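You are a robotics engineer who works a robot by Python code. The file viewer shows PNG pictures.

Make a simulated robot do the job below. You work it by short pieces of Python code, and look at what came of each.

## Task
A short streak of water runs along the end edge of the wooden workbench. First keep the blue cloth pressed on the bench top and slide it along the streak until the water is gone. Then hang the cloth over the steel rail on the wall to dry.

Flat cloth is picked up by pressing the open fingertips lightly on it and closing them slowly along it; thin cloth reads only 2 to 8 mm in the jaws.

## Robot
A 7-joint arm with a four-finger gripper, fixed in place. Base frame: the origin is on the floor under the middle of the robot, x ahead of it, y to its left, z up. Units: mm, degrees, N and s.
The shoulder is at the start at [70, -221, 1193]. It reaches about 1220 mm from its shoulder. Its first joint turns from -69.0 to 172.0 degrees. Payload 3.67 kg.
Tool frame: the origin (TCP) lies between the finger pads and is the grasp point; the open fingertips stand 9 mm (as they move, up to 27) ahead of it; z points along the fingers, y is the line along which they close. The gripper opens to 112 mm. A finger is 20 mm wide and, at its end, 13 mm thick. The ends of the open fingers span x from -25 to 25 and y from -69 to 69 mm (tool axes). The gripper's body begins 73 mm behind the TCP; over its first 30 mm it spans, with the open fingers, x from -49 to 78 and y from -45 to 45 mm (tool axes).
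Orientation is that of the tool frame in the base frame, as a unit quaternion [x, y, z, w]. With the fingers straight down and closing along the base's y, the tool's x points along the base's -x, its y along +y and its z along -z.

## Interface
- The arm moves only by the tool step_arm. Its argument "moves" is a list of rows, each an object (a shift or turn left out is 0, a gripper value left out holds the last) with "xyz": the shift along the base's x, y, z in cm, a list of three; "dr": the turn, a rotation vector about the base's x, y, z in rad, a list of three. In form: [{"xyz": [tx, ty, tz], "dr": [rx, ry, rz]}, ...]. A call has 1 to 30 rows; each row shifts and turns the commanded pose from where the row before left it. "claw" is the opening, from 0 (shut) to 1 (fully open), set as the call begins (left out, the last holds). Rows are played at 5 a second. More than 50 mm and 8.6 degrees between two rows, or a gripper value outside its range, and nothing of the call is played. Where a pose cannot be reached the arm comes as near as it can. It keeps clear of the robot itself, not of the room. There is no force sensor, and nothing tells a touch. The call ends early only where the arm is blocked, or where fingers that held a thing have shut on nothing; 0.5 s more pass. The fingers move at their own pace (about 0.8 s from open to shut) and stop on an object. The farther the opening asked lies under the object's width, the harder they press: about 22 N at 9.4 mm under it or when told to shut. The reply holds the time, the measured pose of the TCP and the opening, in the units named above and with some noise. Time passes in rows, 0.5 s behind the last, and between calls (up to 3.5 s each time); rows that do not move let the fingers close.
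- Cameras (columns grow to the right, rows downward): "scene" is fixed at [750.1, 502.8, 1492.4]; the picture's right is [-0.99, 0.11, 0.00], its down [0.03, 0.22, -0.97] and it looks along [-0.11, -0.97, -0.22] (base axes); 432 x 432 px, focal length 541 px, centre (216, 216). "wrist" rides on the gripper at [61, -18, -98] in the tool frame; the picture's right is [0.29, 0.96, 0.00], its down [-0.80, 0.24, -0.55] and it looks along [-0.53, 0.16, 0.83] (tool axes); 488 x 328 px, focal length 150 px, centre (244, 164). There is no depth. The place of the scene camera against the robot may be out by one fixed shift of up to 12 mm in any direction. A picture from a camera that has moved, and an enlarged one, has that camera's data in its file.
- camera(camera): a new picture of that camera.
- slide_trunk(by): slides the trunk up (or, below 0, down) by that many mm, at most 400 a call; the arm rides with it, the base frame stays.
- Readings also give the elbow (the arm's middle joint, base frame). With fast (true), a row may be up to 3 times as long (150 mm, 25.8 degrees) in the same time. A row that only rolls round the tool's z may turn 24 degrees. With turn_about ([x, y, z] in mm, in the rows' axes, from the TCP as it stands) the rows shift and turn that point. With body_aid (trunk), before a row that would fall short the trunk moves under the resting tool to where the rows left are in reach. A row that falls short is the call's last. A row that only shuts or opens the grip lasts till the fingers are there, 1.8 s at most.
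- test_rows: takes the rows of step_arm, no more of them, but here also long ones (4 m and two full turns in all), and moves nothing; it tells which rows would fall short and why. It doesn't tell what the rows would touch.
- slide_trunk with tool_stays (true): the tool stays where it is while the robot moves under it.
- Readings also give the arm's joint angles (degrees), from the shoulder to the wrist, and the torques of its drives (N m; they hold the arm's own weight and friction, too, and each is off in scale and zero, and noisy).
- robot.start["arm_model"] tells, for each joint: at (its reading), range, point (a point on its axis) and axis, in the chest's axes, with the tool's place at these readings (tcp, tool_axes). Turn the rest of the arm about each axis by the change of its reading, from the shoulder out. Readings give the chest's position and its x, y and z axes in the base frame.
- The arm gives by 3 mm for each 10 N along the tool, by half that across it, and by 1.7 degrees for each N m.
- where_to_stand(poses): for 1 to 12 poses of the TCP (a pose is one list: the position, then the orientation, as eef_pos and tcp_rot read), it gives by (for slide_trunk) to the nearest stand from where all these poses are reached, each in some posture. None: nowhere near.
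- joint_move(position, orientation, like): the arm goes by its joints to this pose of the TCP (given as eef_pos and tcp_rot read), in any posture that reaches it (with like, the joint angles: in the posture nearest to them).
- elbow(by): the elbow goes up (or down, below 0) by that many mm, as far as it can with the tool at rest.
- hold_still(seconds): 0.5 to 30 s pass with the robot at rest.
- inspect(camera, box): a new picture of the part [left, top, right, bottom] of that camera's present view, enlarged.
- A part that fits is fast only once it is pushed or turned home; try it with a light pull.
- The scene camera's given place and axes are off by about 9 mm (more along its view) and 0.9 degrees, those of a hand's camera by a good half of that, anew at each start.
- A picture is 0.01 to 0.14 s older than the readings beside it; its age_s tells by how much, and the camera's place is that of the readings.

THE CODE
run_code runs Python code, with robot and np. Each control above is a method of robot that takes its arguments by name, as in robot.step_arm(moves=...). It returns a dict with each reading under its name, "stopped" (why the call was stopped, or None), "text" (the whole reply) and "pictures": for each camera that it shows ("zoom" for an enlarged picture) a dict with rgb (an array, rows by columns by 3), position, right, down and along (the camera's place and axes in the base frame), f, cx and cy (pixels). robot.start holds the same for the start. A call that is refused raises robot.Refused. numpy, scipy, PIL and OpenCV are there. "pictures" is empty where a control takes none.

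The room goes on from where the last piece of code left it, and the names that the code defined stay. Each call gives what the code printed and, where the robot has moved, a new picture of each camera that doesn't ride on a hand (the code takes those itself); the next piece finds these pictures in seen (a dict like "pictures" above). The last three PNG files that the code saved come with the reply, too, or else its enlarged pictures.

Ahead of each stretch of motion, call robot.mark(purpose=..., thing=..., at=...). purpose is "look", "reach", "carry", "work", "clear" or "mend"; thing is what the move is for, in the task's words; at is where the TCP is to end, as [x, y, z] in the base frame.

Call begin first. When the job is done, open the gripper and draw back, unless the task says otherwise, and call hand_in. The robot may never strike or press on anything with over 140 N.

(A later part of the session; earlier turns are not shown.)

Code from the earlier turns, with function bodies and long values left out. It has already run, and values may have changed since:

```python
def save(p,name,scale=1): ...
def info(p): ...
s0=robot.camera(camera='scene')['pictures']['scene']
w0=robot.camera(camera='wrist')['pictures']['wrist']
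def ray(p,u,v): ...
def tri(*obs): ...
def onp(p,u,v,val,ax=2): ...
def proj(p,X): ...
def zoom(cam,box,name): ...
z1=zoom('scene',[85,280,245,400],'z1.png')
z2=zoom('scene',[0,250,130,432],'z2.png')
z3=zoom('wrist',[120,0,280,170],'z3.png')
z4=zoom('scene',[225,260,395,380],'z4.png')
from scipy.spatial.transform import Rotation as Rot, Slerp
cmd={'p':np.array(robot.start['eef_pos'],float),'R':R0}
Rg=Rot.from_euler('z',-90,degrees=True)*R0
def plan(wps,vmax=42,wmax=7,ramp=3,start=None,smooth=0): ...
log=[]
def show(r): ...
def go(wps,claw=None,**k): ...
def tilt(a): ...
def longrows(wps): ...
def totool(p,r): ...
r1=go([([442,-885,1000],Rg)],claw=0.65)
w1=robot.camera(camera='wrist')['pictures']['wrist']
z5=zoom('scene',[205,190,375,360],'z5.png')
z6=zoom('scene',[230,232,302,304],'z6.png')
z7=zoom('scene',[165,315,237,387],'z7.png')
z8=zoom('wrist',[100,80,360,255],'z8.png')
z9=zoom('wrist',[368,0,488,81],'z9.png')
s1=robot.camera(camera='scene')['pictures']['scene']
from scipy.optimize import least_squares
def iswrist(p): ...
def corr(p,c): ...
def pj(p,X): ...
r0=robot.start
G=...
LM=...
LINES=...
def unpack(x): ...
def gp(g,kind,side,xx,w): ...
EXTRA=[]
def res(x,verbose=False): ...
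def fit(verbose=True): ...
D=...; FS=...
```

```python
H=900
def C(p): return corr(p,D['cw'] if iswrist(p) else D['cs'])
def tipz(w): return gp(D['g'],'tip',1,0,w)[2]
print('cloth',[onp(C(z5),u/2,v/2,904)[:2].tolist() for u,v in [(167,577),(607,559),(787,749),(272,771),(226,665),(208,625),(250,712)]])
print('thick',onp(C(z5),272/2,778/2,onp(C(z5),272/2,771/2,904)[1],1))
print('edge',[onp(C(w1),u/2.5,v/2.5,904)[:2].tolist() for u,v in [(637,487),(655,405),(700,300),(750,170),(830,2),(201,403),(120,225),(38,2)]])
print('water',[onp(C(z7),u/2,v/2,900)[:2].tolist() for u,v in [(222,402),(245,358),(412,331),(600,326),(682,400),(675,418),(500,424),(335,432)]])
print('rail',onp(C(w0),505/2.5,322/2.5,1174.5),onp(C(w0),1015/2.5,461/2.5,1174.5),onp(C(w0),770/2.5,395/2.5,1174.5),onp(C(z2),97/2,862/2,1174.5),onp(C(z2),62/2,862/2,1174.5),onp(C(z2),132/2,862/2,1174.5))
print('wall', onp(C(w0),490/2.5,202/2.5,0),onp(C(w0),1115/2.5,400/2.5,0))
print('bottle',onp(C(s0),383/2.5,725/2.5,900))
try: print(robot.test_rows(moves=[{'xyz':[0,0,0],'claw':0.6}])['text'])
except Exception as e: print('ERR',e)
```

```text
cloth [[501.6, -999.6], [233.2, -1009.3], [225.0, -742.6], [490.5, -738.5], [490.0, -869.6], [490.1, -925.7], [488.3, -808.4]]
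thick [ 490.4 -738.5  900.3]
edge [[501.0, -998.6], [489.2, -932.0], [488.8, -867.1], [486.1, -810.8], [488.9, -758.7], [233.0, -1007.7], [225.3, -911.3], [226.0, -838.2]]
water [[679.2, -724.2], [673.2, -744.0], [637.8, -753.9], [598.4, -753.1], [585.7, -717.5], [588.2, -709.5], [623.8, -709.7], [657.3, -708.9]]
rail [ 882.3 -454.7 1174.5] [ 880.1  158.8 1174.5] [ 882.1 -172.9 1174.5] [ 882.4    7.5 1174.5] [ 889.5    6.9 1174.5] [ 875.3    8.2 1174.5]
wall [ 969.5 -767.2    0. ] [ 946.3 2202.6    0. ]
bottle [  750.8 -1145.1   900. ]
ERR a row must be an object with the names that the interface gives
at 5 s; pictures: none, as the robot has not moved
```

```python
am=robot.start['arm_model']
def fk(q):
    P=np.array(am['point'],float);A=np.array(am['axis'],float);t=np.array(am['tcp'],float)
    for i in range(7):
        R=Rot.from_rotvec(A[i]/np.linalg.norm(A[i])*np.radians(q[i]-am['at'][i]))
        t=P[i]+R.apply(t-P[i])
        if i<6:P[i+1:]=P[i]+R.apply(P[i+1:]-P[i]);A[i+1:]=R.apply(A[i+1:])
    return P,A,t
def jac(q):
    P,A,t=fk(q);return np.cross(A,t-P)/1000
robot.mark(purpose='reach',thing='blue cloth',at=[430,-872,925])
r2=go([([430.5,-871,926],Rg)],vmax=22,ramp=2)
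print(jac(r2['joint angles'])[:,2].round(3))
w2=robot.camera(camera='wrist')['pictures']['wrist'];save(w2,'w2.png',2.5)
za=zoom('scene',[230,270,310,350],'za.png')
def avg(n=6):
    rs=[robot.camera(camera='wrist') for _ in range(n)]
    return {k:np.mean([r[k] for r in rs],0).round(2) for k in('eef_pos','joint torques','joint angles','gripper_width')}
a2=avg();print(a2)
```

```text
t 6.3 stop None pos [ 430.7 -872.1  925.7] cmd [ 430.5 -871.   926. ] rot err [-0.24  0.08  0.16] w 73.4
  q [144.4, 37.6, -52.0, 92.7, 14.0, -38.7, 18.5] tau [25.35, -34.91, 1.01, -9.29, -0.23, -0.32, -0.26] elbow [320.6, -561.7, 1501.3] chest z 1193.3
[ 0.36  -0.528 -0.08  -0.321 -0.     0.001 -0.   ]
{'position': array([ 750.1,  502.8, 1492.4]), 'right': array([-0.9936,  0.1128,  0.    ]), 'down': array([ 0.0252,  0.2221, -0.9747]), 'along': array([-0.1099, -0.9685, -0.2235]), 'f': 2921.8, 'cx': -75.6, 'cy': -291.6, 'age_s': 0.049, 'rgb': (432, 432, 3)}
Traceback (most recent call last):
  File "code11", line 20, in <module>
    a2=avg();print(a2)
  File "code11", line 19, in avg
    return {k:np.mean([r[k] for r in rs],0).round(2) for k in('eef_pos','joint torques','joint angles','gripper_width')}
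                       ~^^^
KeyError: 'eef_pos'
at 6 s; pictures: scene, w2.png, za.png
```

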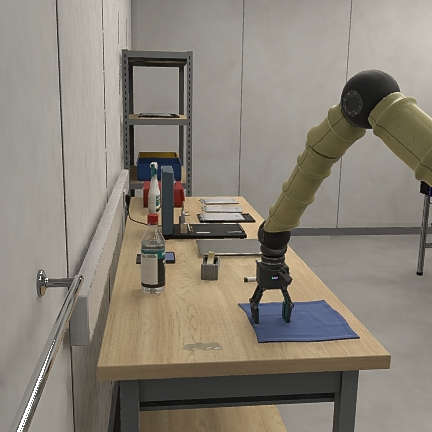

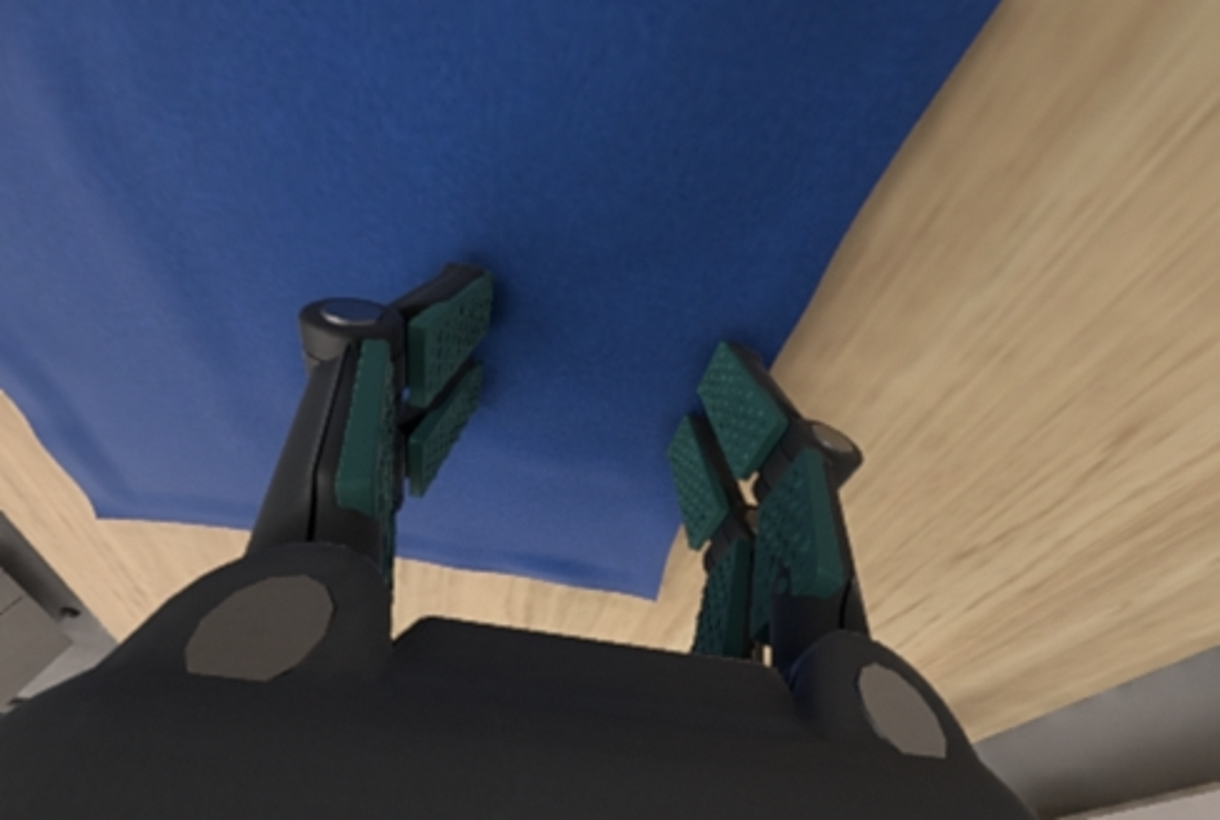

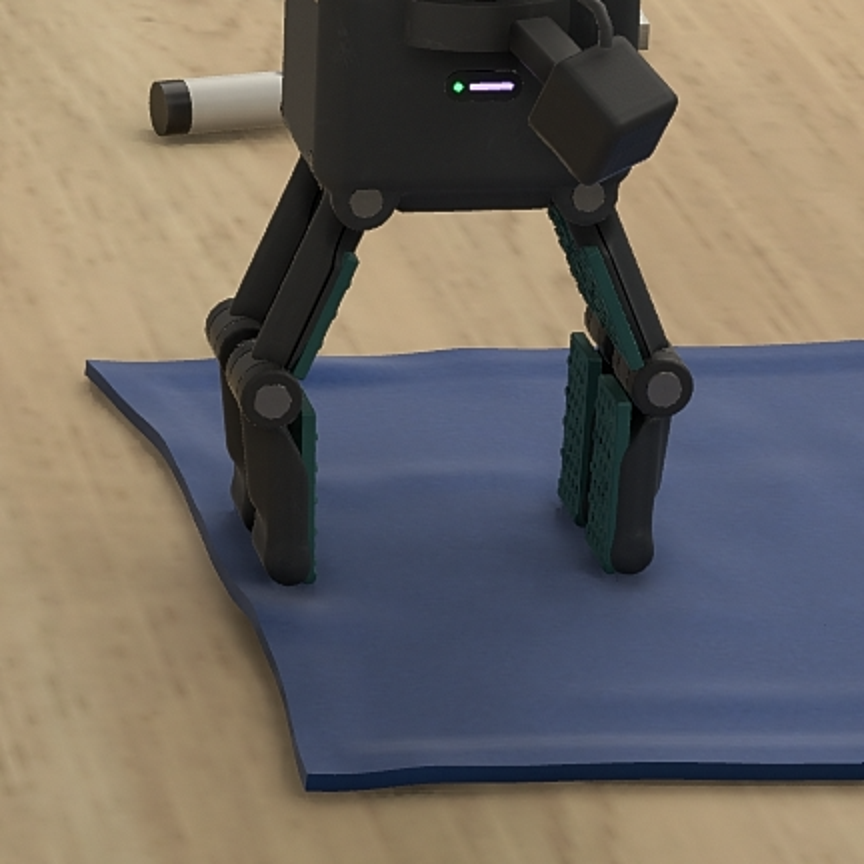

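```python
def step(dp,claw=None):
    kw={} if claw is None else {'claw':claw}
    r=robot.step_arm(moves=[{'xyz':[float(x)/10 for x in dp]}],**kw);cmd['p']=cmd['p']+np.array(dp,float);log.append((cmd['p'].copy(),r));show(r);return r
robot.mark(purpose='reach',thing='blue cloth',at=[430,-872,927])
for c,dz in [(0.52,0.6),(0.39,0.9),(0.26,0.3),(0.13,-0.2)]:
    r=step([0,0,dz],c)
r3=step([0,0,0],0.0)
w3=robot.camera(camera='wrist')['pictures']['wrist'];save(w3,'w3.png',2.5)
za=zoom('scene',[230,250,350,370],'za.png')
```

```text
t 7.3 stop None pos [ 429.6 -872.   929.1] cmd [ 430.5 -871.   926.6] rot err [-0.32 -0.    0.16] w 58.9
  q [144.6, 37.5, -52.1, 92.8, 14.0, -38.7, 18.4] tau [22.84, -32.85, 1.3, -9.4, -0.5, 0.11, -0.16] elbow [316.5, -558.0, 1502.6] chest z 1193.1
t 8.0 stop None pos [ 431.5 -871.6  929.4] cmd [ 430.5 -871.   927.5] rot err [-0.32 -0.    0.16] w 44.4
  q [144.7, 37.4, -52.2, 92.8, 14.0, -38.7, 18.4] tau [22.95, -32.55, 1.38, -6.58, -0.04, -0.23, -0.33] elbow [316.1, -559.2, 1505.3] chest z 1193.1
t 8.6 stop None pos [ 429.7 -871.   931.2] cmd [ 430.5 -871.   927.8] rot err [-0.32 -0.    0.16] w 29.1
  q [144.8, 37.4, -52.2, 92.8, 14.0, -38.8, 18.4] tau [23.53, -32.82, 1.4, -6.84, 0.03, -0.13, -0.24] elbow [317.9, -559.5, 1504.4] chest z 1193.1
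t 9.4 stop None pos [ 429.7 -870.9  930.8] cmd [ 430.5 -871.   927.6] rot err [-0.32 -0.    0.16] w 15.3
  q [144.8, 37.4, -52.2, 92.9, 14.0, -38.7, 18.3] tau [22.06, -31.65, 1.3, -7.39, -0.62, 0.2, -0.2] elbow [317.9, -559.5, 1504.4] chest z 1193.1
t 10.1 stop None pos [ 428.9 -870.4  929.7] cmd [ 430.5 -871.   927.6] rot err [-0.24 -0.08  0.16] w 8.0
  q [144.8, 37.5, -52.2, 92.8, 14.1, -38.7, 18.3] tau [23.42, -31.34, 1.73, -7.05, -0.27, 0.25, -0.47] elbow [315.5, -558.6, 1502.8] chest z 1193.1
{'position': array([ 750.1,  502.8, 1492.4]), 'right': array([-0.9936,  0.1128,  0.    ]), 'down': array([ 0.0252,  0.2221, -0.9747]), 'along': array([-0.1099, -0.9685, -0.2235]), 'f': 1947.8, 'cx': -50.4, 'cy': -122.4, 'age_s': 0.033, 'rgb': (432, 432, 3)}
at 10 s; pictures: scene, w3.png, za.png
```

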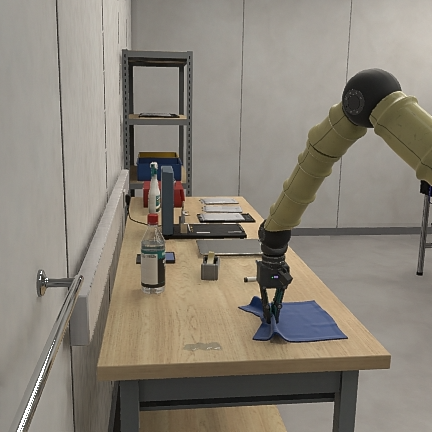

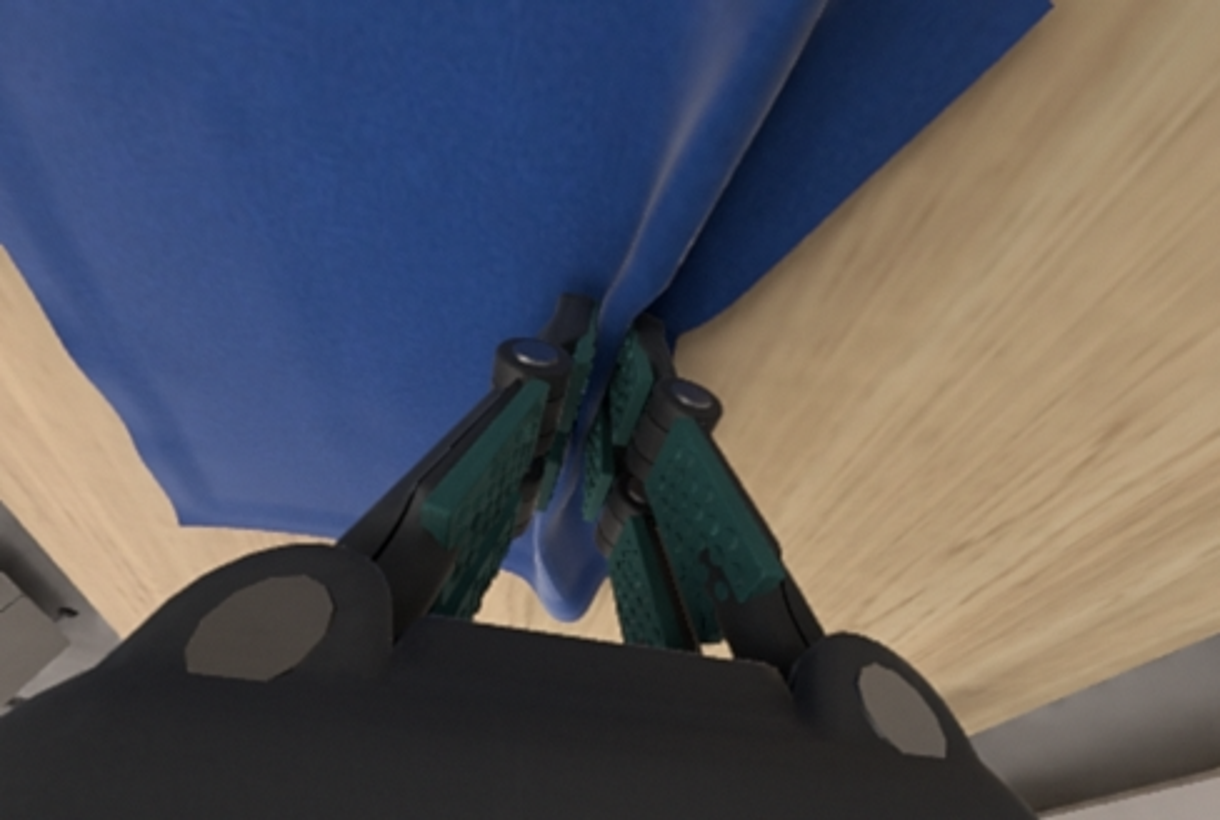

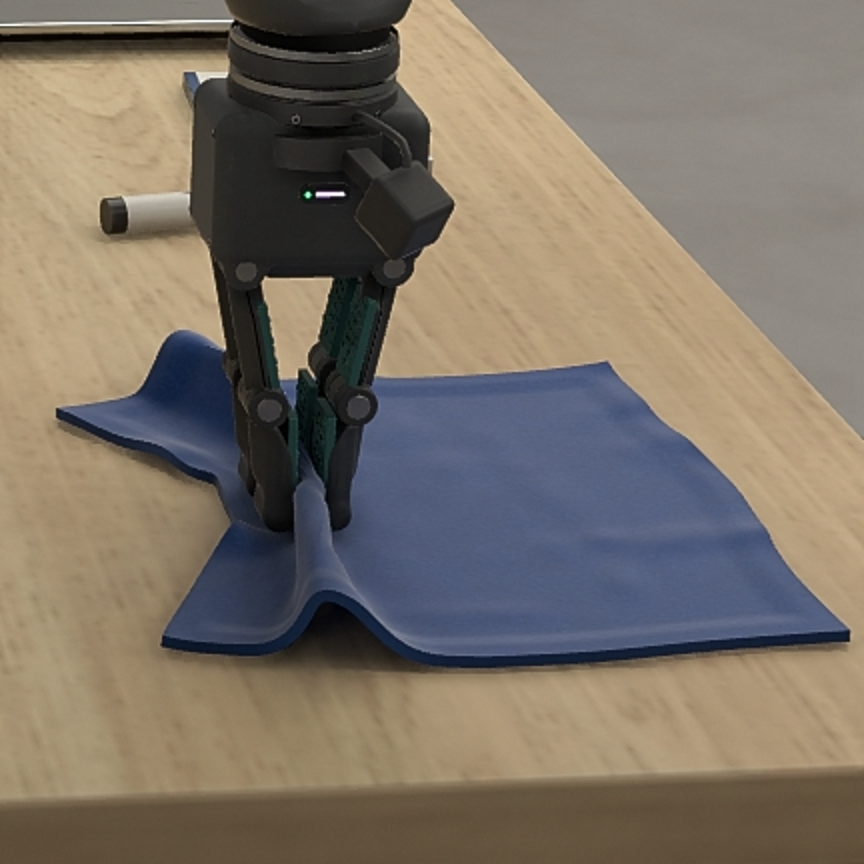

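```python
robot.mark(purpose='work',thing='blue cloth',at=[548,-732,928])
r4=go([([512,-736,927.6],Rg),([548,-732,927.6],Rg)],vmax=20,ramp=2,smooth=35)
w4=robot.camera(camera='wrist')['pictures']['wrist'];save(w4,'w4.png',2.5)
za=zoom('scene',[170,265,320,415],'za.png')
```

```text
t 12.9 stop None pos [ 547.  -732.5  931.2] cmd [ 548.  -732.   927.6] rot err [-0.24 -0.08  0.24] w 6.9
  q [139.1, 25.3, -41.3, 100.1, 18.9, -35.3, 28.1] tau [32.5, -23.65, 2.52, -7.39, 0.08, 0.56, -0.3] elbow [388.8, -464.2, 1520.5] chest z 1193.1
{'position': array([ 750.1,  502.8, 1492.4]), 'right': array([-0.9936,  0.1128,  0.    ]), 'down': array([ 0.0252,  0.2221, -0.9747]), 'along': array([-0.1099, -0.9685, -0.2235]), 'f': 1558.3, 'cx': 132.5, 'cy': -141.1, 'age_s': 0.039, 'rgb': (432, 432, 3)}
at 13 s; pictures: scene, w4.png, za.png
```

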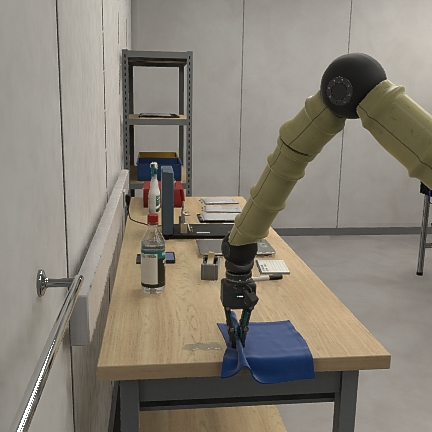

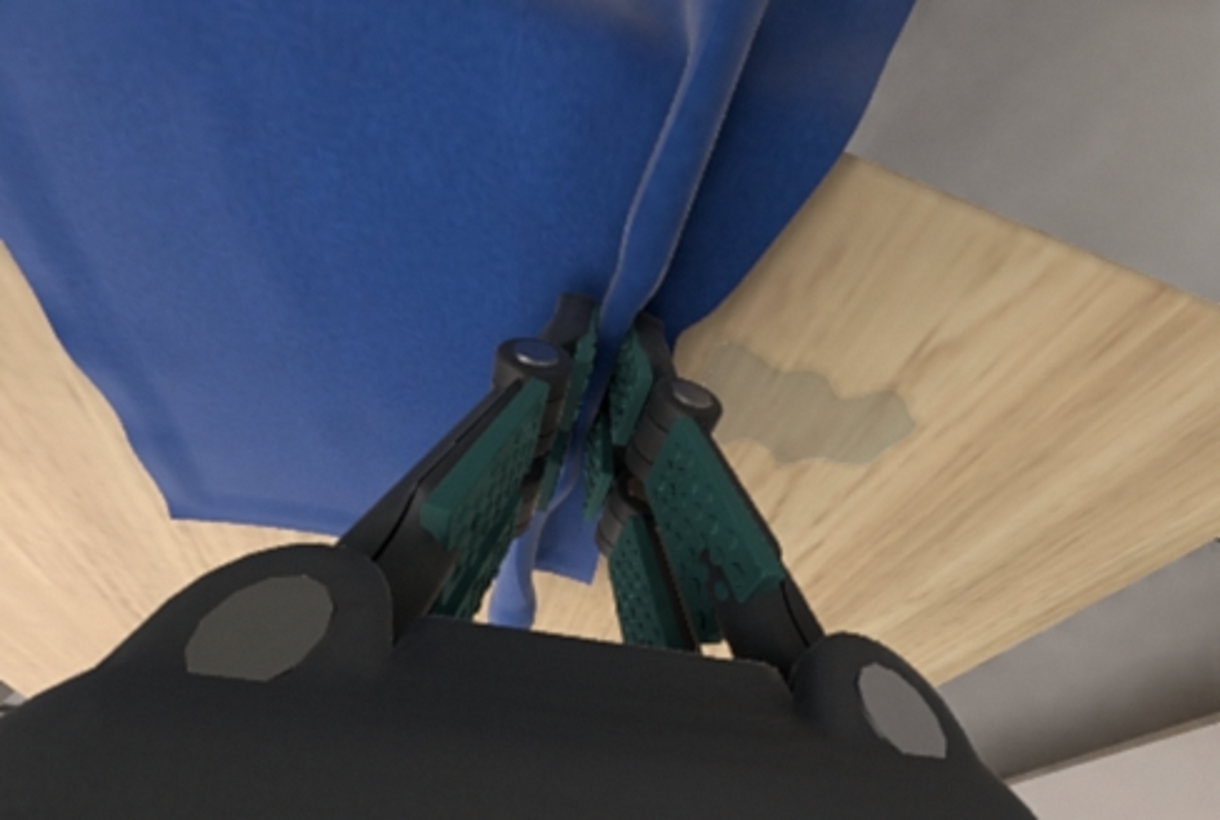

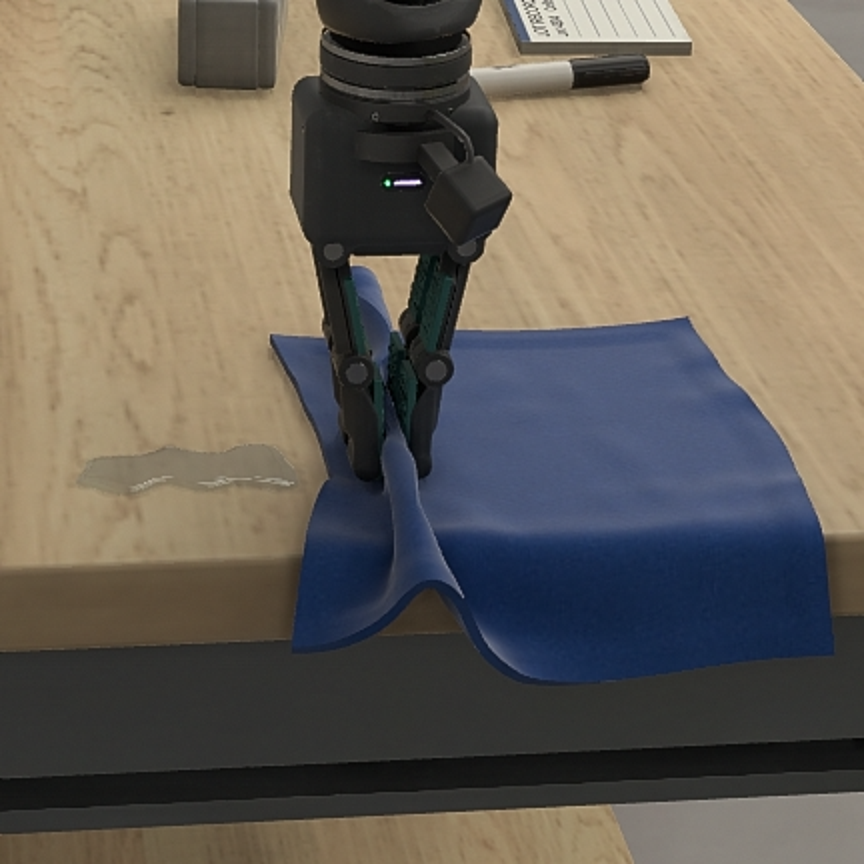

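```python
print([onp(C(w4),u/2.5,v/2.5,900)[:2].tolist() for u,v in [(725,343),(820,372),(893,390),(915,425),(865,464),(785,462),(846,153),(1218,305)]])
robot.mark(purpose='work',thing='streak of water',at=[750,-732,927])
r5=go([([750,-732,927.2],Rg)],vmax=7.5,ramp=1)
w5=robot.camera(camera='wrist')['pictures']['wrist'];save(w5,'w5.png',2.5)
za=zoom('scene',[110,265,260,415],'za.png')
```

```text
[[588.4, -712.0], [626.8, -712.2], [657.7, -710.9], [677.4, -722.0], [671.9, -745.5], [638.2, -754.5], [594.6, -653.1], [737.3, -652.9]]
t 19.3 stop None pos [ 748.6 -731.6  930.6] cmd [ 750.  -732.   927.2] rot err [-0.32  0.16  0.16] w 6.9
  q [123.0, 22.3, -33.1, 72.4, 21.1, -51.3, 40.3] tau [45.24, -15.47, 3.27, -9.88, 0.31, 0.39, -0.16] elbow [486.0, -437.6, 1427.3] chest z 1193.1
{'position': array([ 750.1,  502.8, 1492.4]), 'right': array([-0.9936,  0.1128,  0.    ]), 'down': array([ 0.0252,  0.2221, -0.9747]), 'along': array([-0.1099, -0.9685, -0.2235]), 'f': 1558.3, 'cx': 305.3, 'cy': -141.1, 'age_s': 0.045, 'rgb': (432, 432, 3)}
at 20 s; pictures: scene, w5.png, za.png
```

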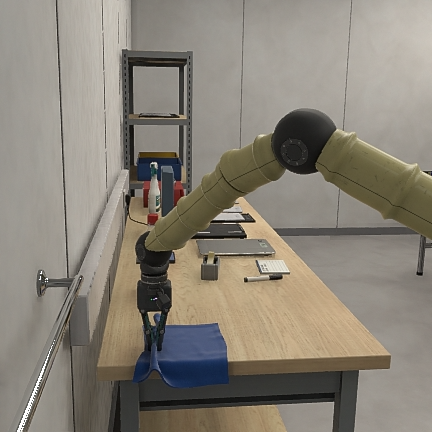

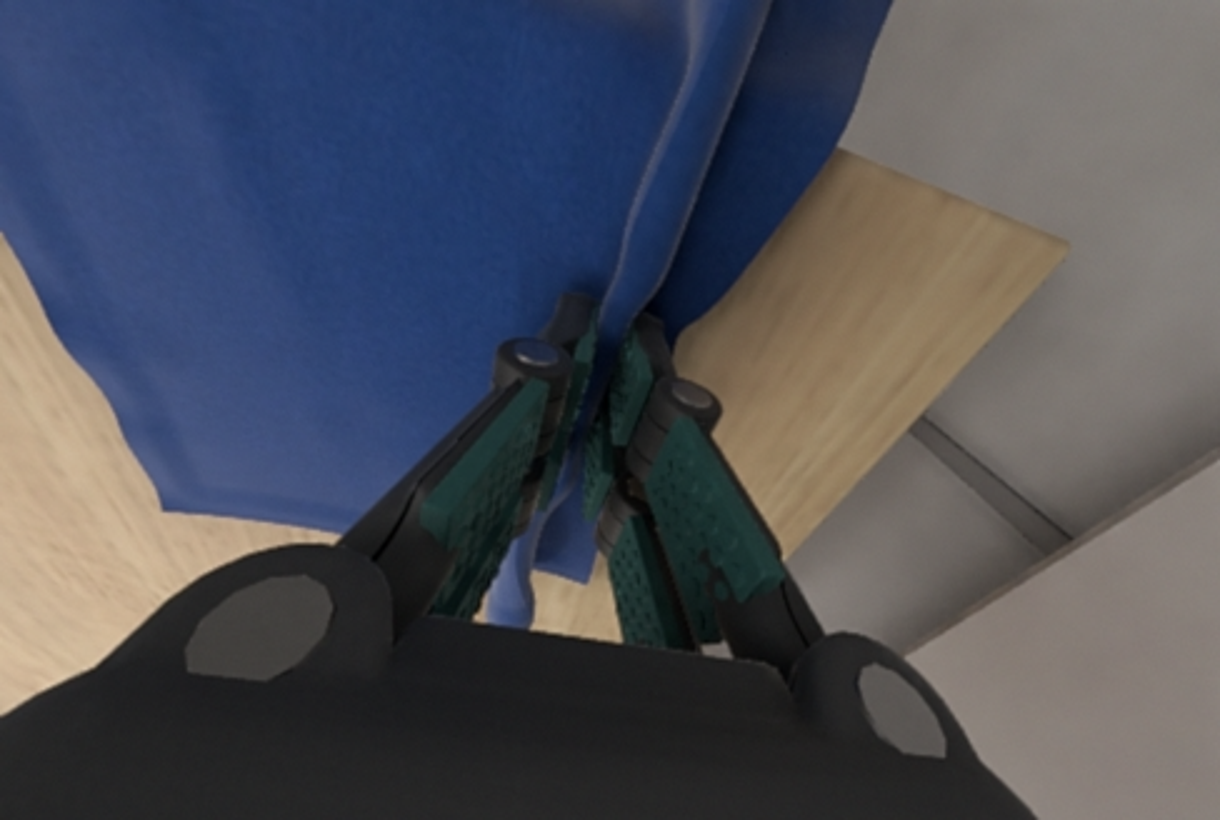

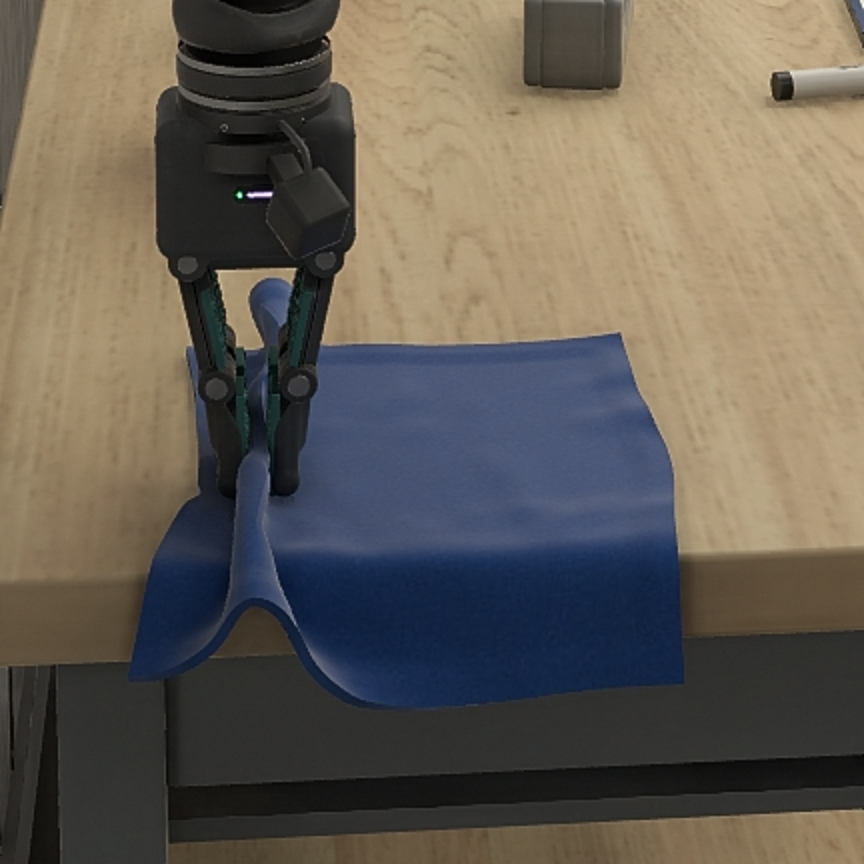

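```python
robot.mark(purpose='carry',thing='blue cloth',at=[765,-732,1105])
r6=go([([765,-732,1105],Rg)],vmax=22,ramp=2)
w6=robot.camera(camera='wrist')['pictures']['wrist'];save(w6,'w6.png',2.5)
za=zoom('scene',[70,215,250,395],'za.png')
zb=zoom('scene',[165,315,237,387],'zb.png')
```

```text
t 22.9 stop None pos [ 764.2 -731.7 1106.1] cmd [ 765. -732. 1105.] rot err [-0.08 -0.08  0.16] w 6.9
  q [132.1, 18.6, -38.4, 67.7, 18.7, -65.1, 42.8] tau [47.73, -19.87, 0.9, -12.33, -0.36, 0.11, -0.26] elbow [448.7, -406.6, 1499.4] chest z 1192.8
{'position': array([ 750.1,  502.8, 1492.4]), 'right': array([-0.9936,  0.1128,  0.    ]), 'down': array([ 0.0252,  0.2221, -0.9747]), 'along': array([-0.1099, -0.9685, -0.2235]), 'f': 1298.6, 'cx': 350.4, 'cy': 2.4, 'age_s': 0.042, 'rgb': (432, 432, 3)}
{'position': array([ 750.1,  502.8, 1492.4]), 'right': array([-0.9936,  0.1128,  0.    ]), 'down': array([ 0.0252,  0.2221, -0.9747]), 'along': array([-0.1099, -0.9685, -0.2235]), 'f': 3246.4, 'cx': 306.0, 'cy': -594.0, 'age_s': 0.041, 'rgb': (432, 432, 3)}
at 24 s; pictures: scene, w6.png, za.png, zb.png
```

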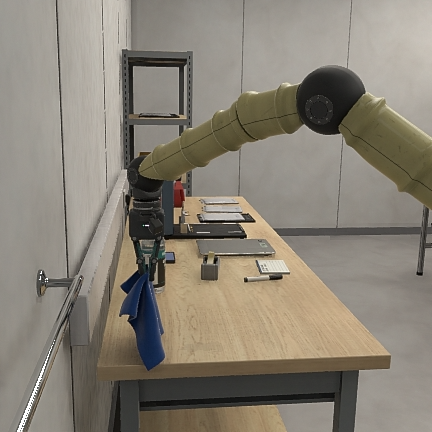

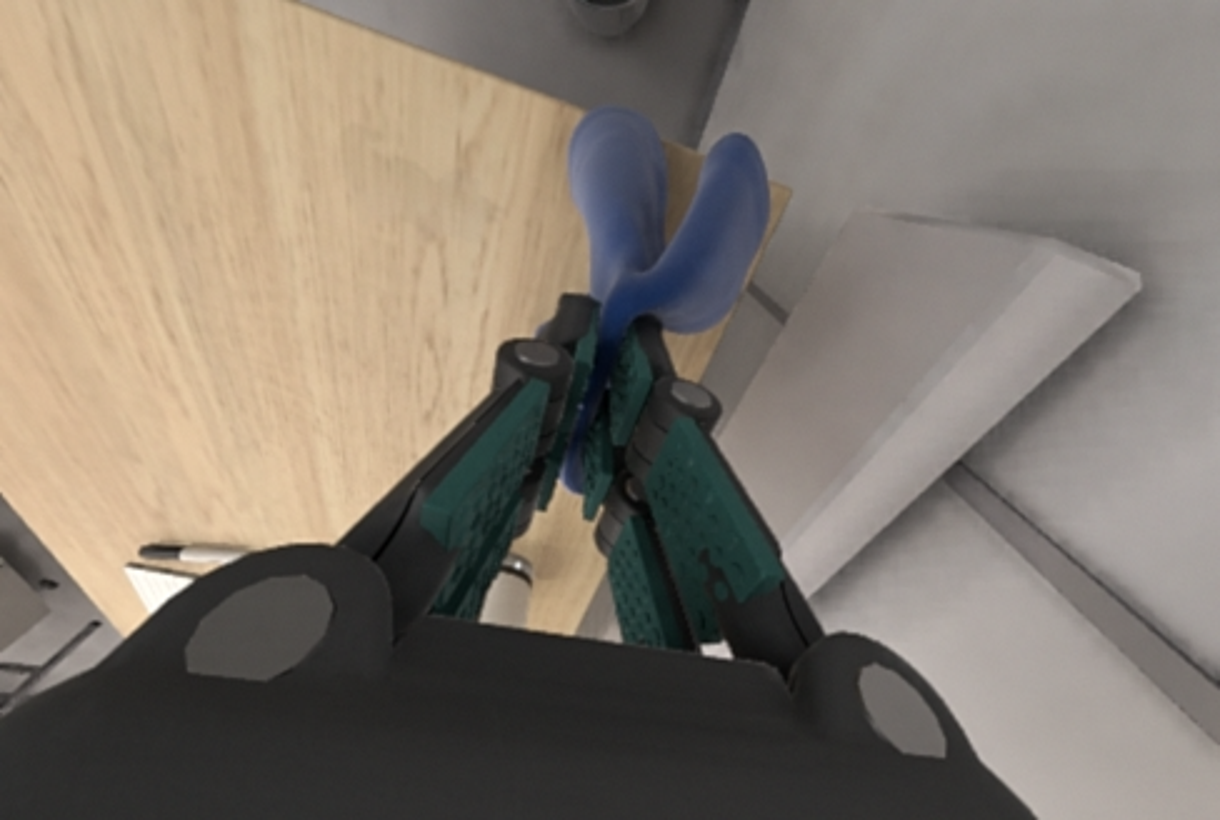

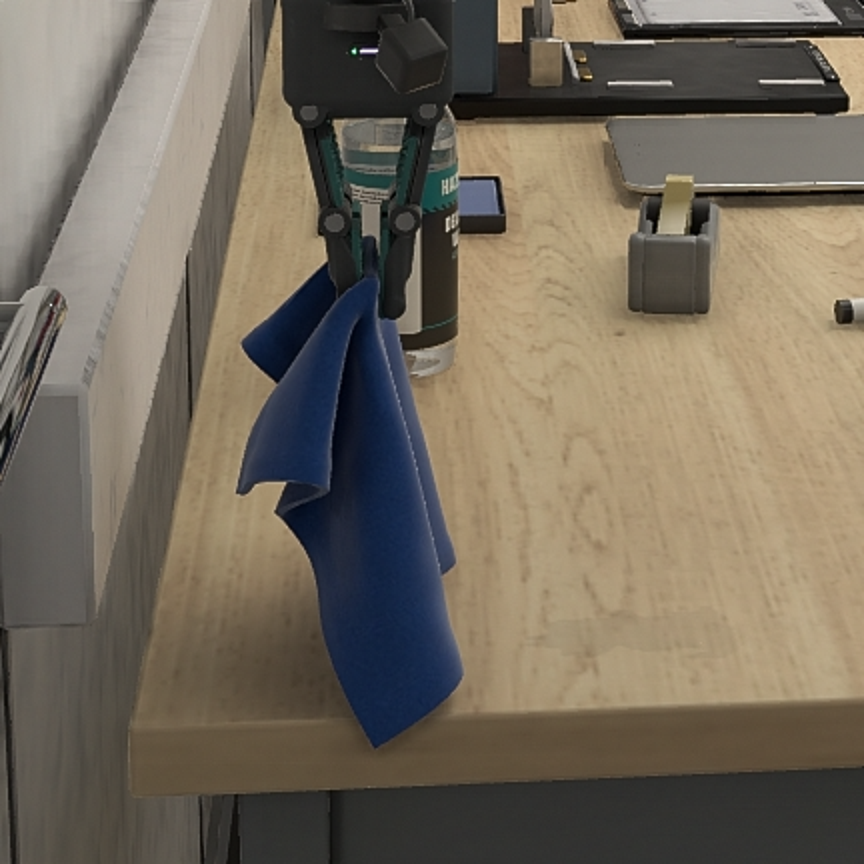

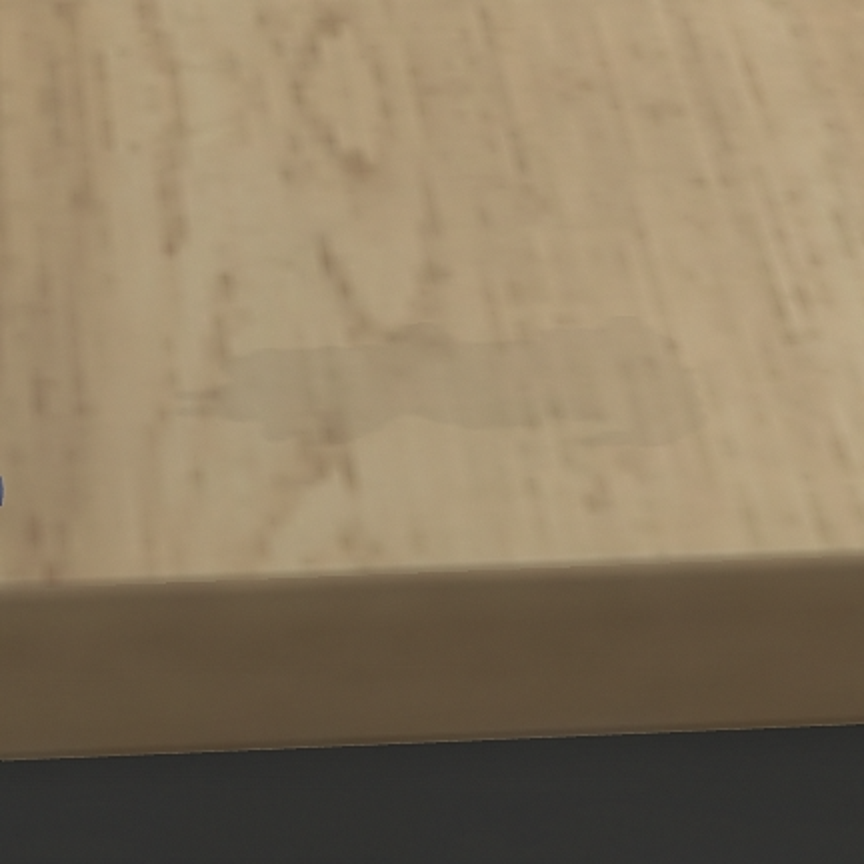

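```python
print(proj(C(w6),[586,-732,900]),proj(C(w6),[680,-732,900]))
zc=zoom('wrist',[115,85,235,166],'zc.png')
def contrast(p):
    a=p['rgb'].astype(float)
    i=a[178:203,200:330].mean((0,1));o=(a[125:150,195:320].mean((0,1))+a[232:257,205:340].mean((0,1)))/2
    return (i/o).round(3)
print('before',contrast(z7),'after',contrast(zb))
r=robot.hold_still(seconds=6)
zd=zoom('scene',[165,315,237,387],'zd.png');print(r['t'],contrast(zd))
```

```text
[139.1  70.6] [195.6  88.5]
{'position': array([ 745.9, -672.2, 1203.3]), 'right': array([9.573e-01, 2.888e-01, 4.000e-04]), 'down': array([ 0.24  , -0.7964,  0.5551]), 'along': array([ 0.1607, -0.5313, -0.8318]), 'f': 605.6, 'cx': 523.4, 'cy': 319.9, 'age_s': 0.053, 'rgb': (328, 488, 3)}
before [0.847 0.886 0.943] after [0.965 0.966 0.969]
{'position': array([ 750.1,  502.8, 1492.4]), 'right': array([-0.9936,  0.1128,  0.    ]), 'down': array([ 0.0252,  0.2221, -0.9747]), 'along': array([-0.1099, -0.9685, -0.2235]), 'f': 3246.4, 'cx': 306.0, 'cy': -594.0, 'age_s': 0.047, 'rgb': (432, 432, 3)}
31.4 [0.986 0.987 0.989]
at 32 s; pictures: scene, zc.png, zd.png
```

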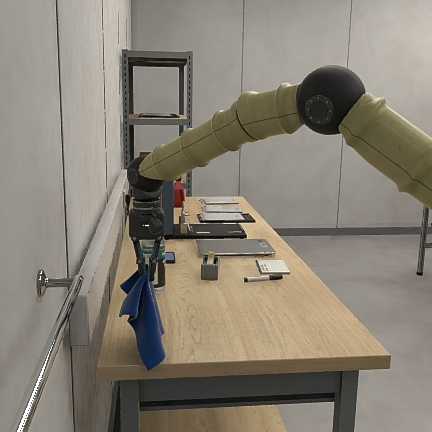

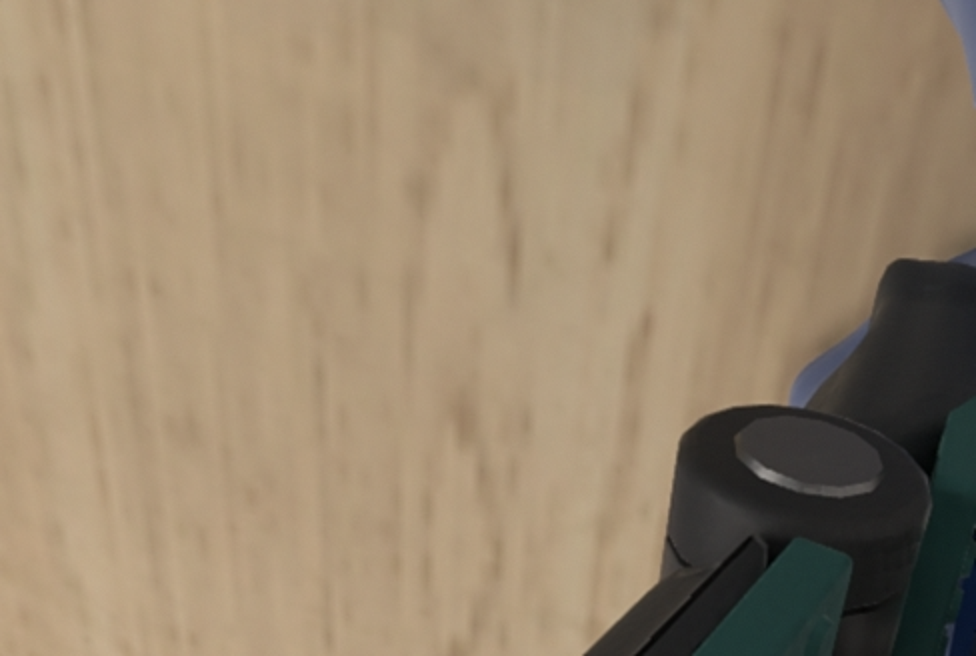

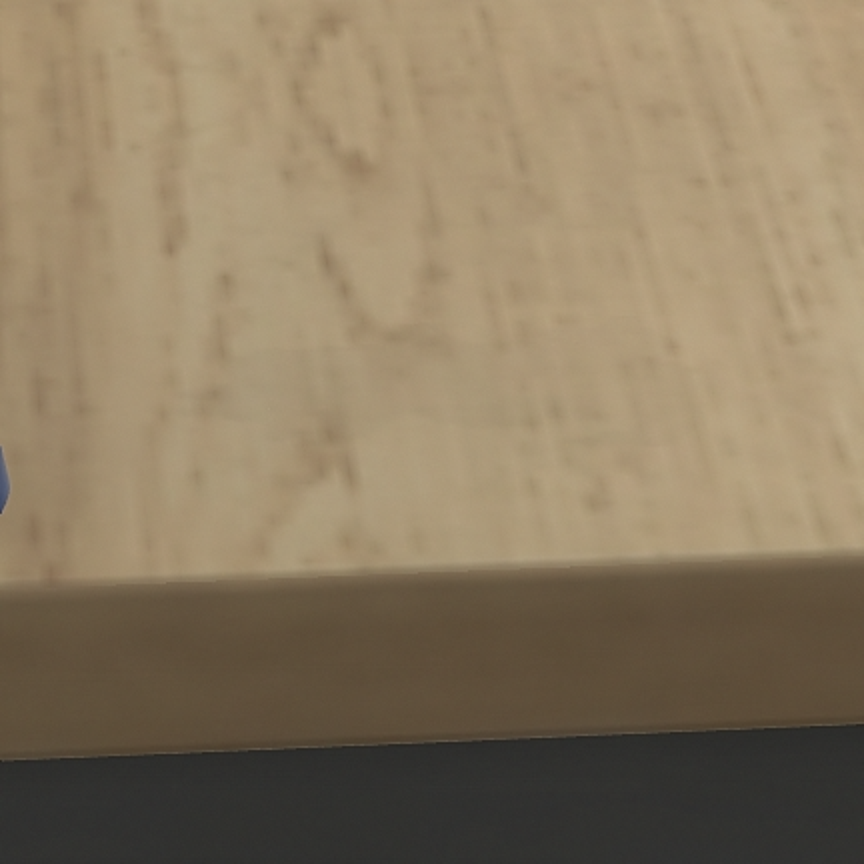

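```python
wps=[([780,-560,1340],tilt(12)),([830,-350,1440],tilt(26)),([897,-200,1440],tilt(35))]
rows=plan(wps,vmax=32,ramp=3,smooth=100);print(len(rows))
t=robot.test_rows(moves=rows)['text'];print(t)
print(robot.test_rows(moves=longrows(wps+[([905,-200,1260],tilt(35)),([860,-200,1245],tilt(35)),([815,-200,1185],tilt(35)),([740,-200,1250],tilt(35))]))['text'])
if 'every row' in t:
    robot.mark(purpose='carry',thing='blue cloth',at=[897,-200,1440])
    r7=go(wps,vmax=32,ramp=3,smooth=100)
    w7=robot.camera(camera='wrist')['pictures']['wrist'];save(w7,'w7.png',2.5)
    za=zoom('scene',[0,100,270,370],'za.png')
```

```text
25
every row is in reach
every row is in reach
t 37.9 stop None pos [ 896.2 -200.3 1440.3] cmd [ 897. -200. 1440.] rot err [ 0.2  -0.08 -0.11] w 6.7
  q [157.4, -13.8, -16.1, 78.5, 28.4, -48.9, 73.3] tau [39.61, 9.9, -1.75, -13.76, 0.27, 0.96, -0.22] elbow [297.7, -106.9, 1646.2] chest z 1193.0
{'position': array([ 750.1,  502.8, 1492.4]), 'right': array([-0.9936,  0.1128,  0.    ]), 'down': array([ 0.0252,  0.2221, -0.9747]), 'along': array([-0.1099, -0.9685, -0.2235]), 'f': 865.7, 'cx': 345.6, 'cy': 185.6, 'age_s': 0.051, 'rgb': (432, 432, 3)}
at 38 s; pictures: scene, w7.png, za.png
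```

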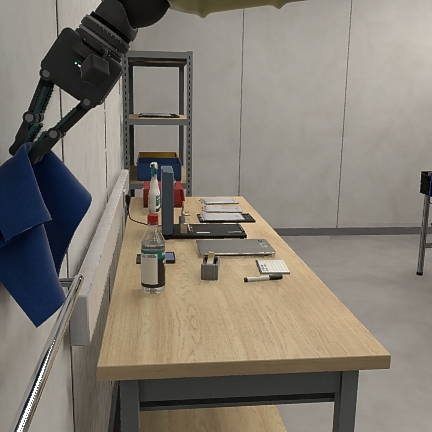

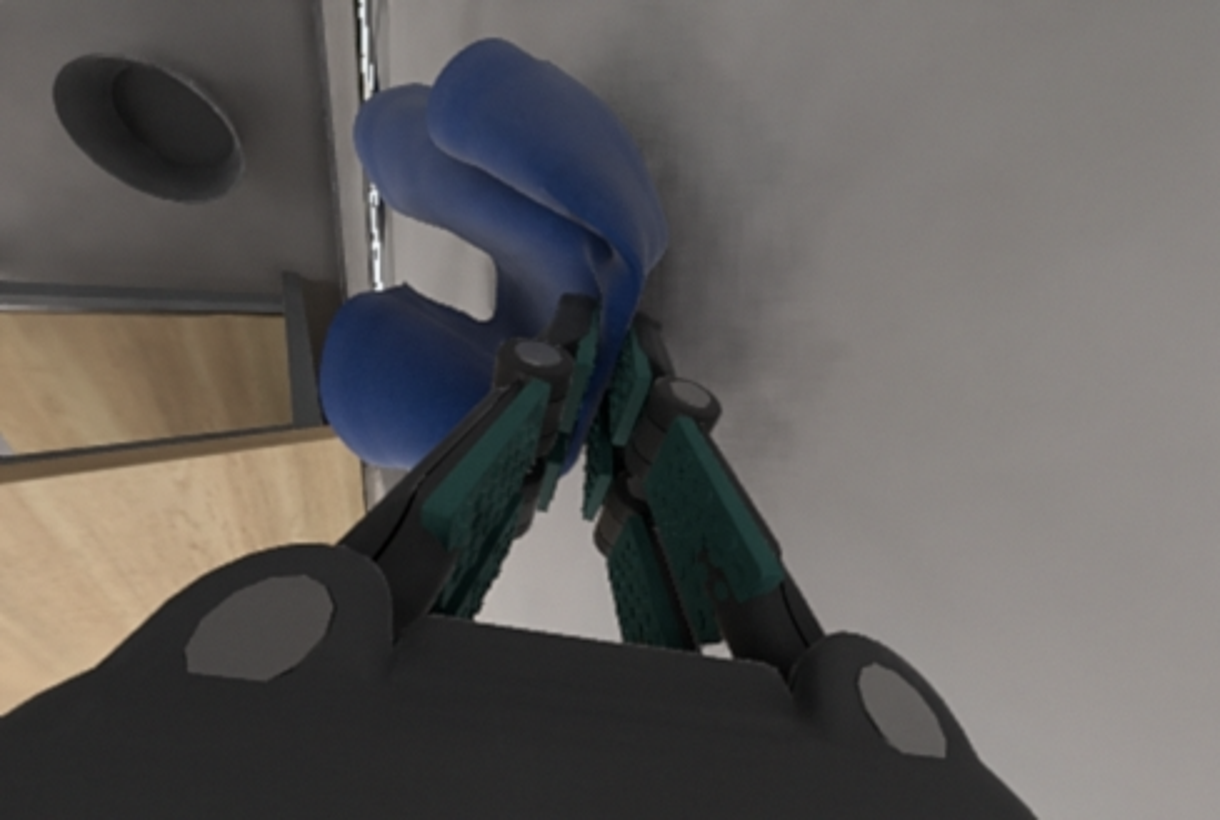

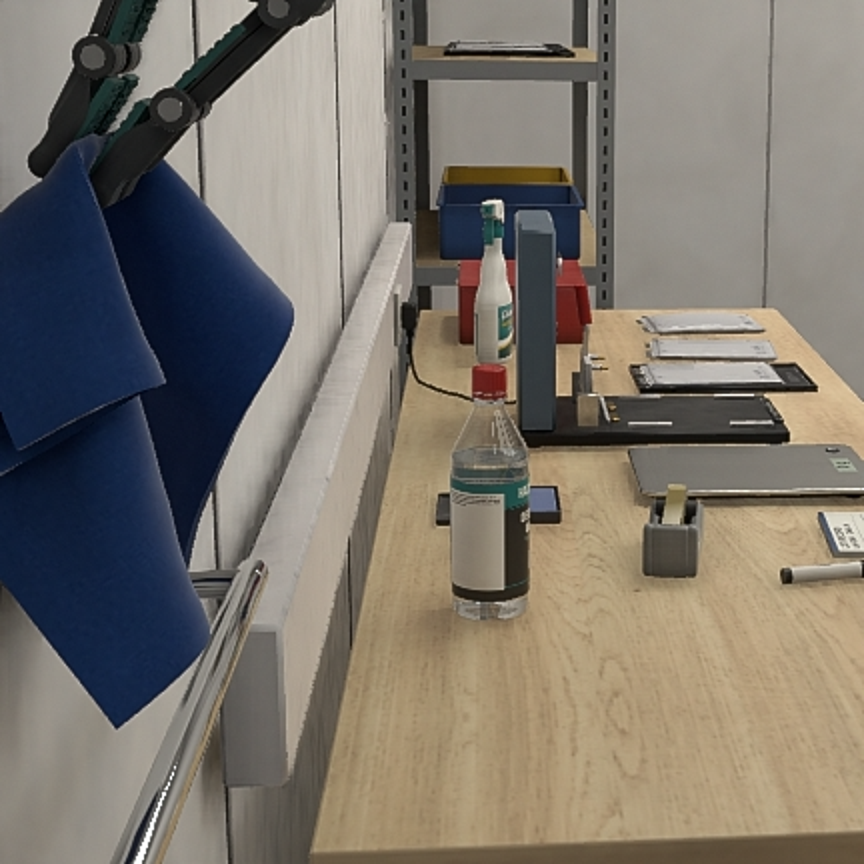

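```python
print('rail',[onp(C(w7),u/2.5,v/2.5,1174.5).tolist() for u,v in [(363,5),(368,80),(376,270),(368,270),(385,270)]])
print('near corner',[onp(C(za),118/2,728/2,y,1).tolist() for y in (-160,-140,-120)])
print('near lobe',tri((C(za),210/2,640/2),(C(w7),354/2.5,130/2.5)))
print('far lobe',tri((C(za),294/2,315/2),(C(w7),321/2.5,385/2.5)))
print('far corner',[onp(C(w7),405/2.5,284/2.5,z).tolist() for z in (1210,1230,1300)])
# wall seam: vertical line seen from several places
def vline(obs):
    A=[];b=[]
    for p,sc,u,v in obs:
        o,d=ray(C(p),u/sc,v/sc);n=np.array([d[1],-d[0]]);n/=np.linalg.norm(n);A.append(n);b.append(n@o[:2])
    x=np.linalg.lstsq(np.array(A),np.array(b),rcond=None)[0];return x.round(1),(np.array(A)@x-b).round(1)
print('seam',vline([(w5,2.5,920,425),(w5,2.5,1057,547),(w6,2.5,952,470),(w6,2.5,1215,725),(z2,2,320,50),(z2,2,345,600),(w0,2.5,2,360),(w0,2.5,480,203)]))
ze=zoom('wrist',[60,0,350,195],'ze.png')
zf=zoom('scene',[0,220,130,350],'zf.png')
```

```text
rail [[881.8, -108.8, 1174.5], [882.6, -141.7, 1174.5], [882.3, -257.5, 1174.5], [877.0, -258.0, 1174.5], [888.3, -256.8, 1174.5]]
near corner [[898.3, -160.0, 1210.2], [893.9, -140.0, 1218.8], [889.5, -120.0, 1227.4]]
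near lobe (array([ 863.9, -163.6, 1244.5]), [1.7, 1.7])
far lobe (array([ 835.2, -237.1, 1360.9]), [1.4, 1.4])
far corner [[895.1, -253.3, 1210.0], [891.0, -245.7, 1230.0], [876.9, -219.1, 1300.0]]
seam (array([ 949.3, -745.5]), array([ 2.3,  1. , -0.1, -3.4,  0.3, -0.6,  1.1, -0.6]))
{'position': array([ 825.9, -139.1, 1510.2]), 'right': array([0.7839, 0.2867, 0.5507]), 'down': array([-0.1216, -0.7988,  0.5891]), 'along': array([ 0.6088, -0.5288, -0.5914]), 'f': 251.5, 'cx': 309.6, 'cy': 275.9, 'age_s': 0.04, 'rgb': (328, 488, 3)}
{'position': array([ 750.1,  502.8, 1492.4]), 'right': array([-0.9936,  0.1128,  0.    ]), 'down': array([ 0.0252,  0.2221, -0.9747]), 'along': array([-0.1099, -0.9685, -0.2235]), 'f': 1798.0, 'cx': 717.8, 'cy': -13.3, 'age_s': 0.024, 'rgb': (432, 432, 3)}
at 40 s; pictures: ze.png, zf.png
```

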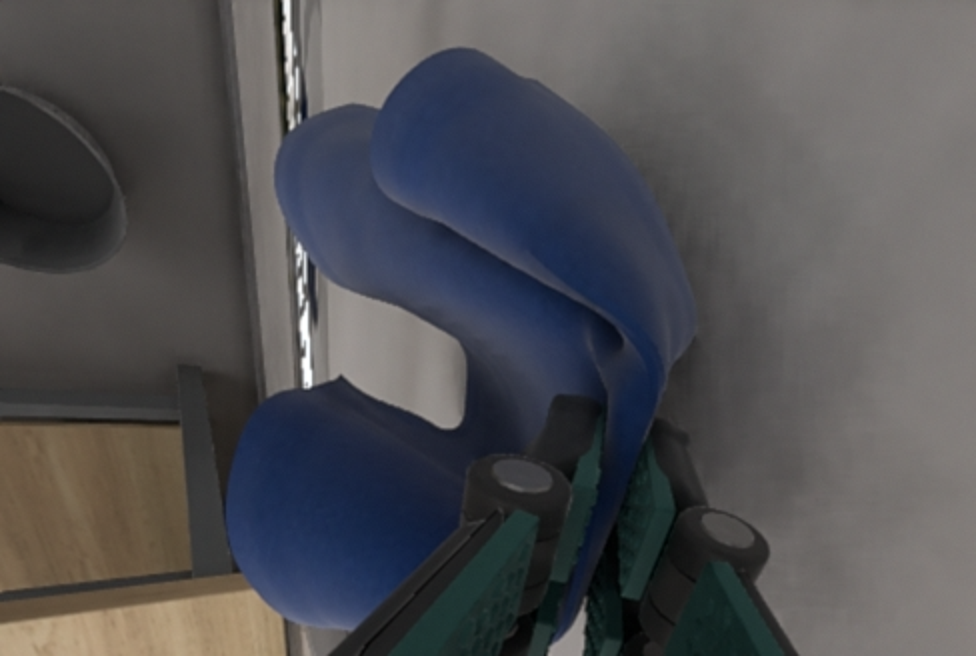

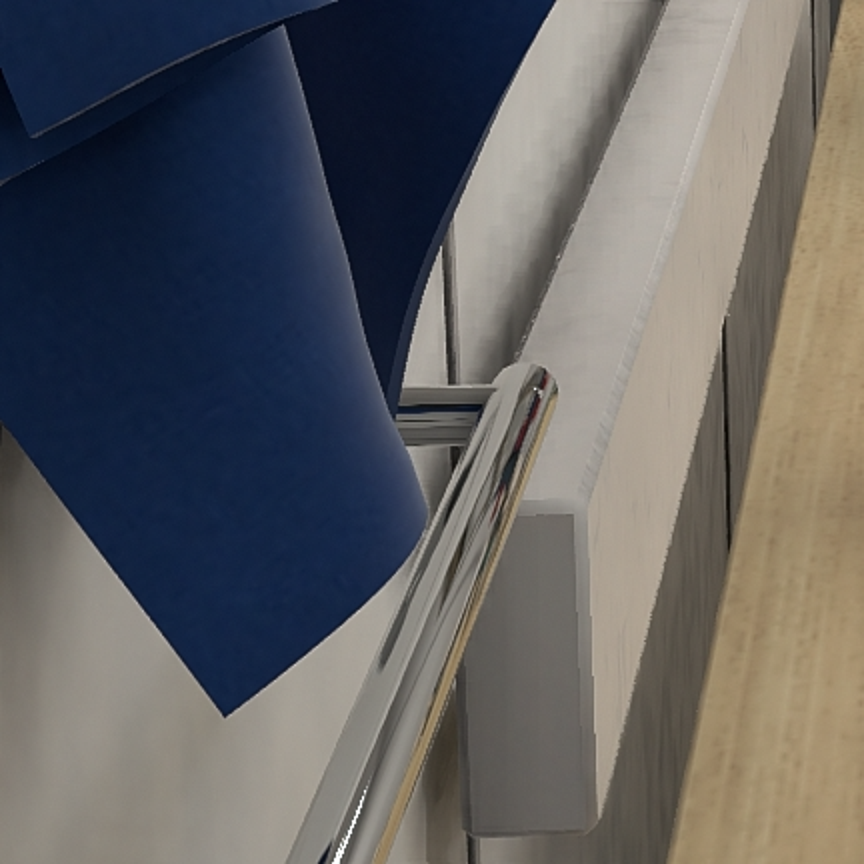

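```python
robot.mark(purpose='carry',thing='blue cloth',at=[912,-200,1325])
r8=go([([912,-200,1420],tilt(35)),([912,-200,1325],tilt(35))],vmax=12,ramp=2,smooth=12)
w8=robot.camera(camera='wrist')['pictures']['wrist'];save(w8,'w8.png',2.5)
za=zoom('scene',[0,200,232,432],'za.png')
```

```text
t 42.7 stop None pos [ 910.9 -199.5 1324.5] cmd [ 912. -200. 1325.] rot err [ 0.2  -0.08 -0.11] w 6.7
  q [153.6, -13.1, -13.0, 86.2, 30.4, -37.0, 70.2] tau [42.03, 9.09, -1.79, -13.46, -0.28, 0.69, -0.34] elbow [324.9, -109.6, 1631.1] chest z 1193.0
{'position': array([ 750.1,  502.8, 1492.4]), 'right': array([-0.9936,  0.1128,  0.    ]), 'down': array([ 0.0252,  0.2221, -0.9747]), 'along': array([-0.1099, -0.9685, -0.2235]), 'f': 1007.5, 'cx': 402.2, 'cy': 29.8, 'age_s': 0.041, 'rgb': (432, 432, 3)}
at 43 s; pictures: scene, w8.png, za.png
```

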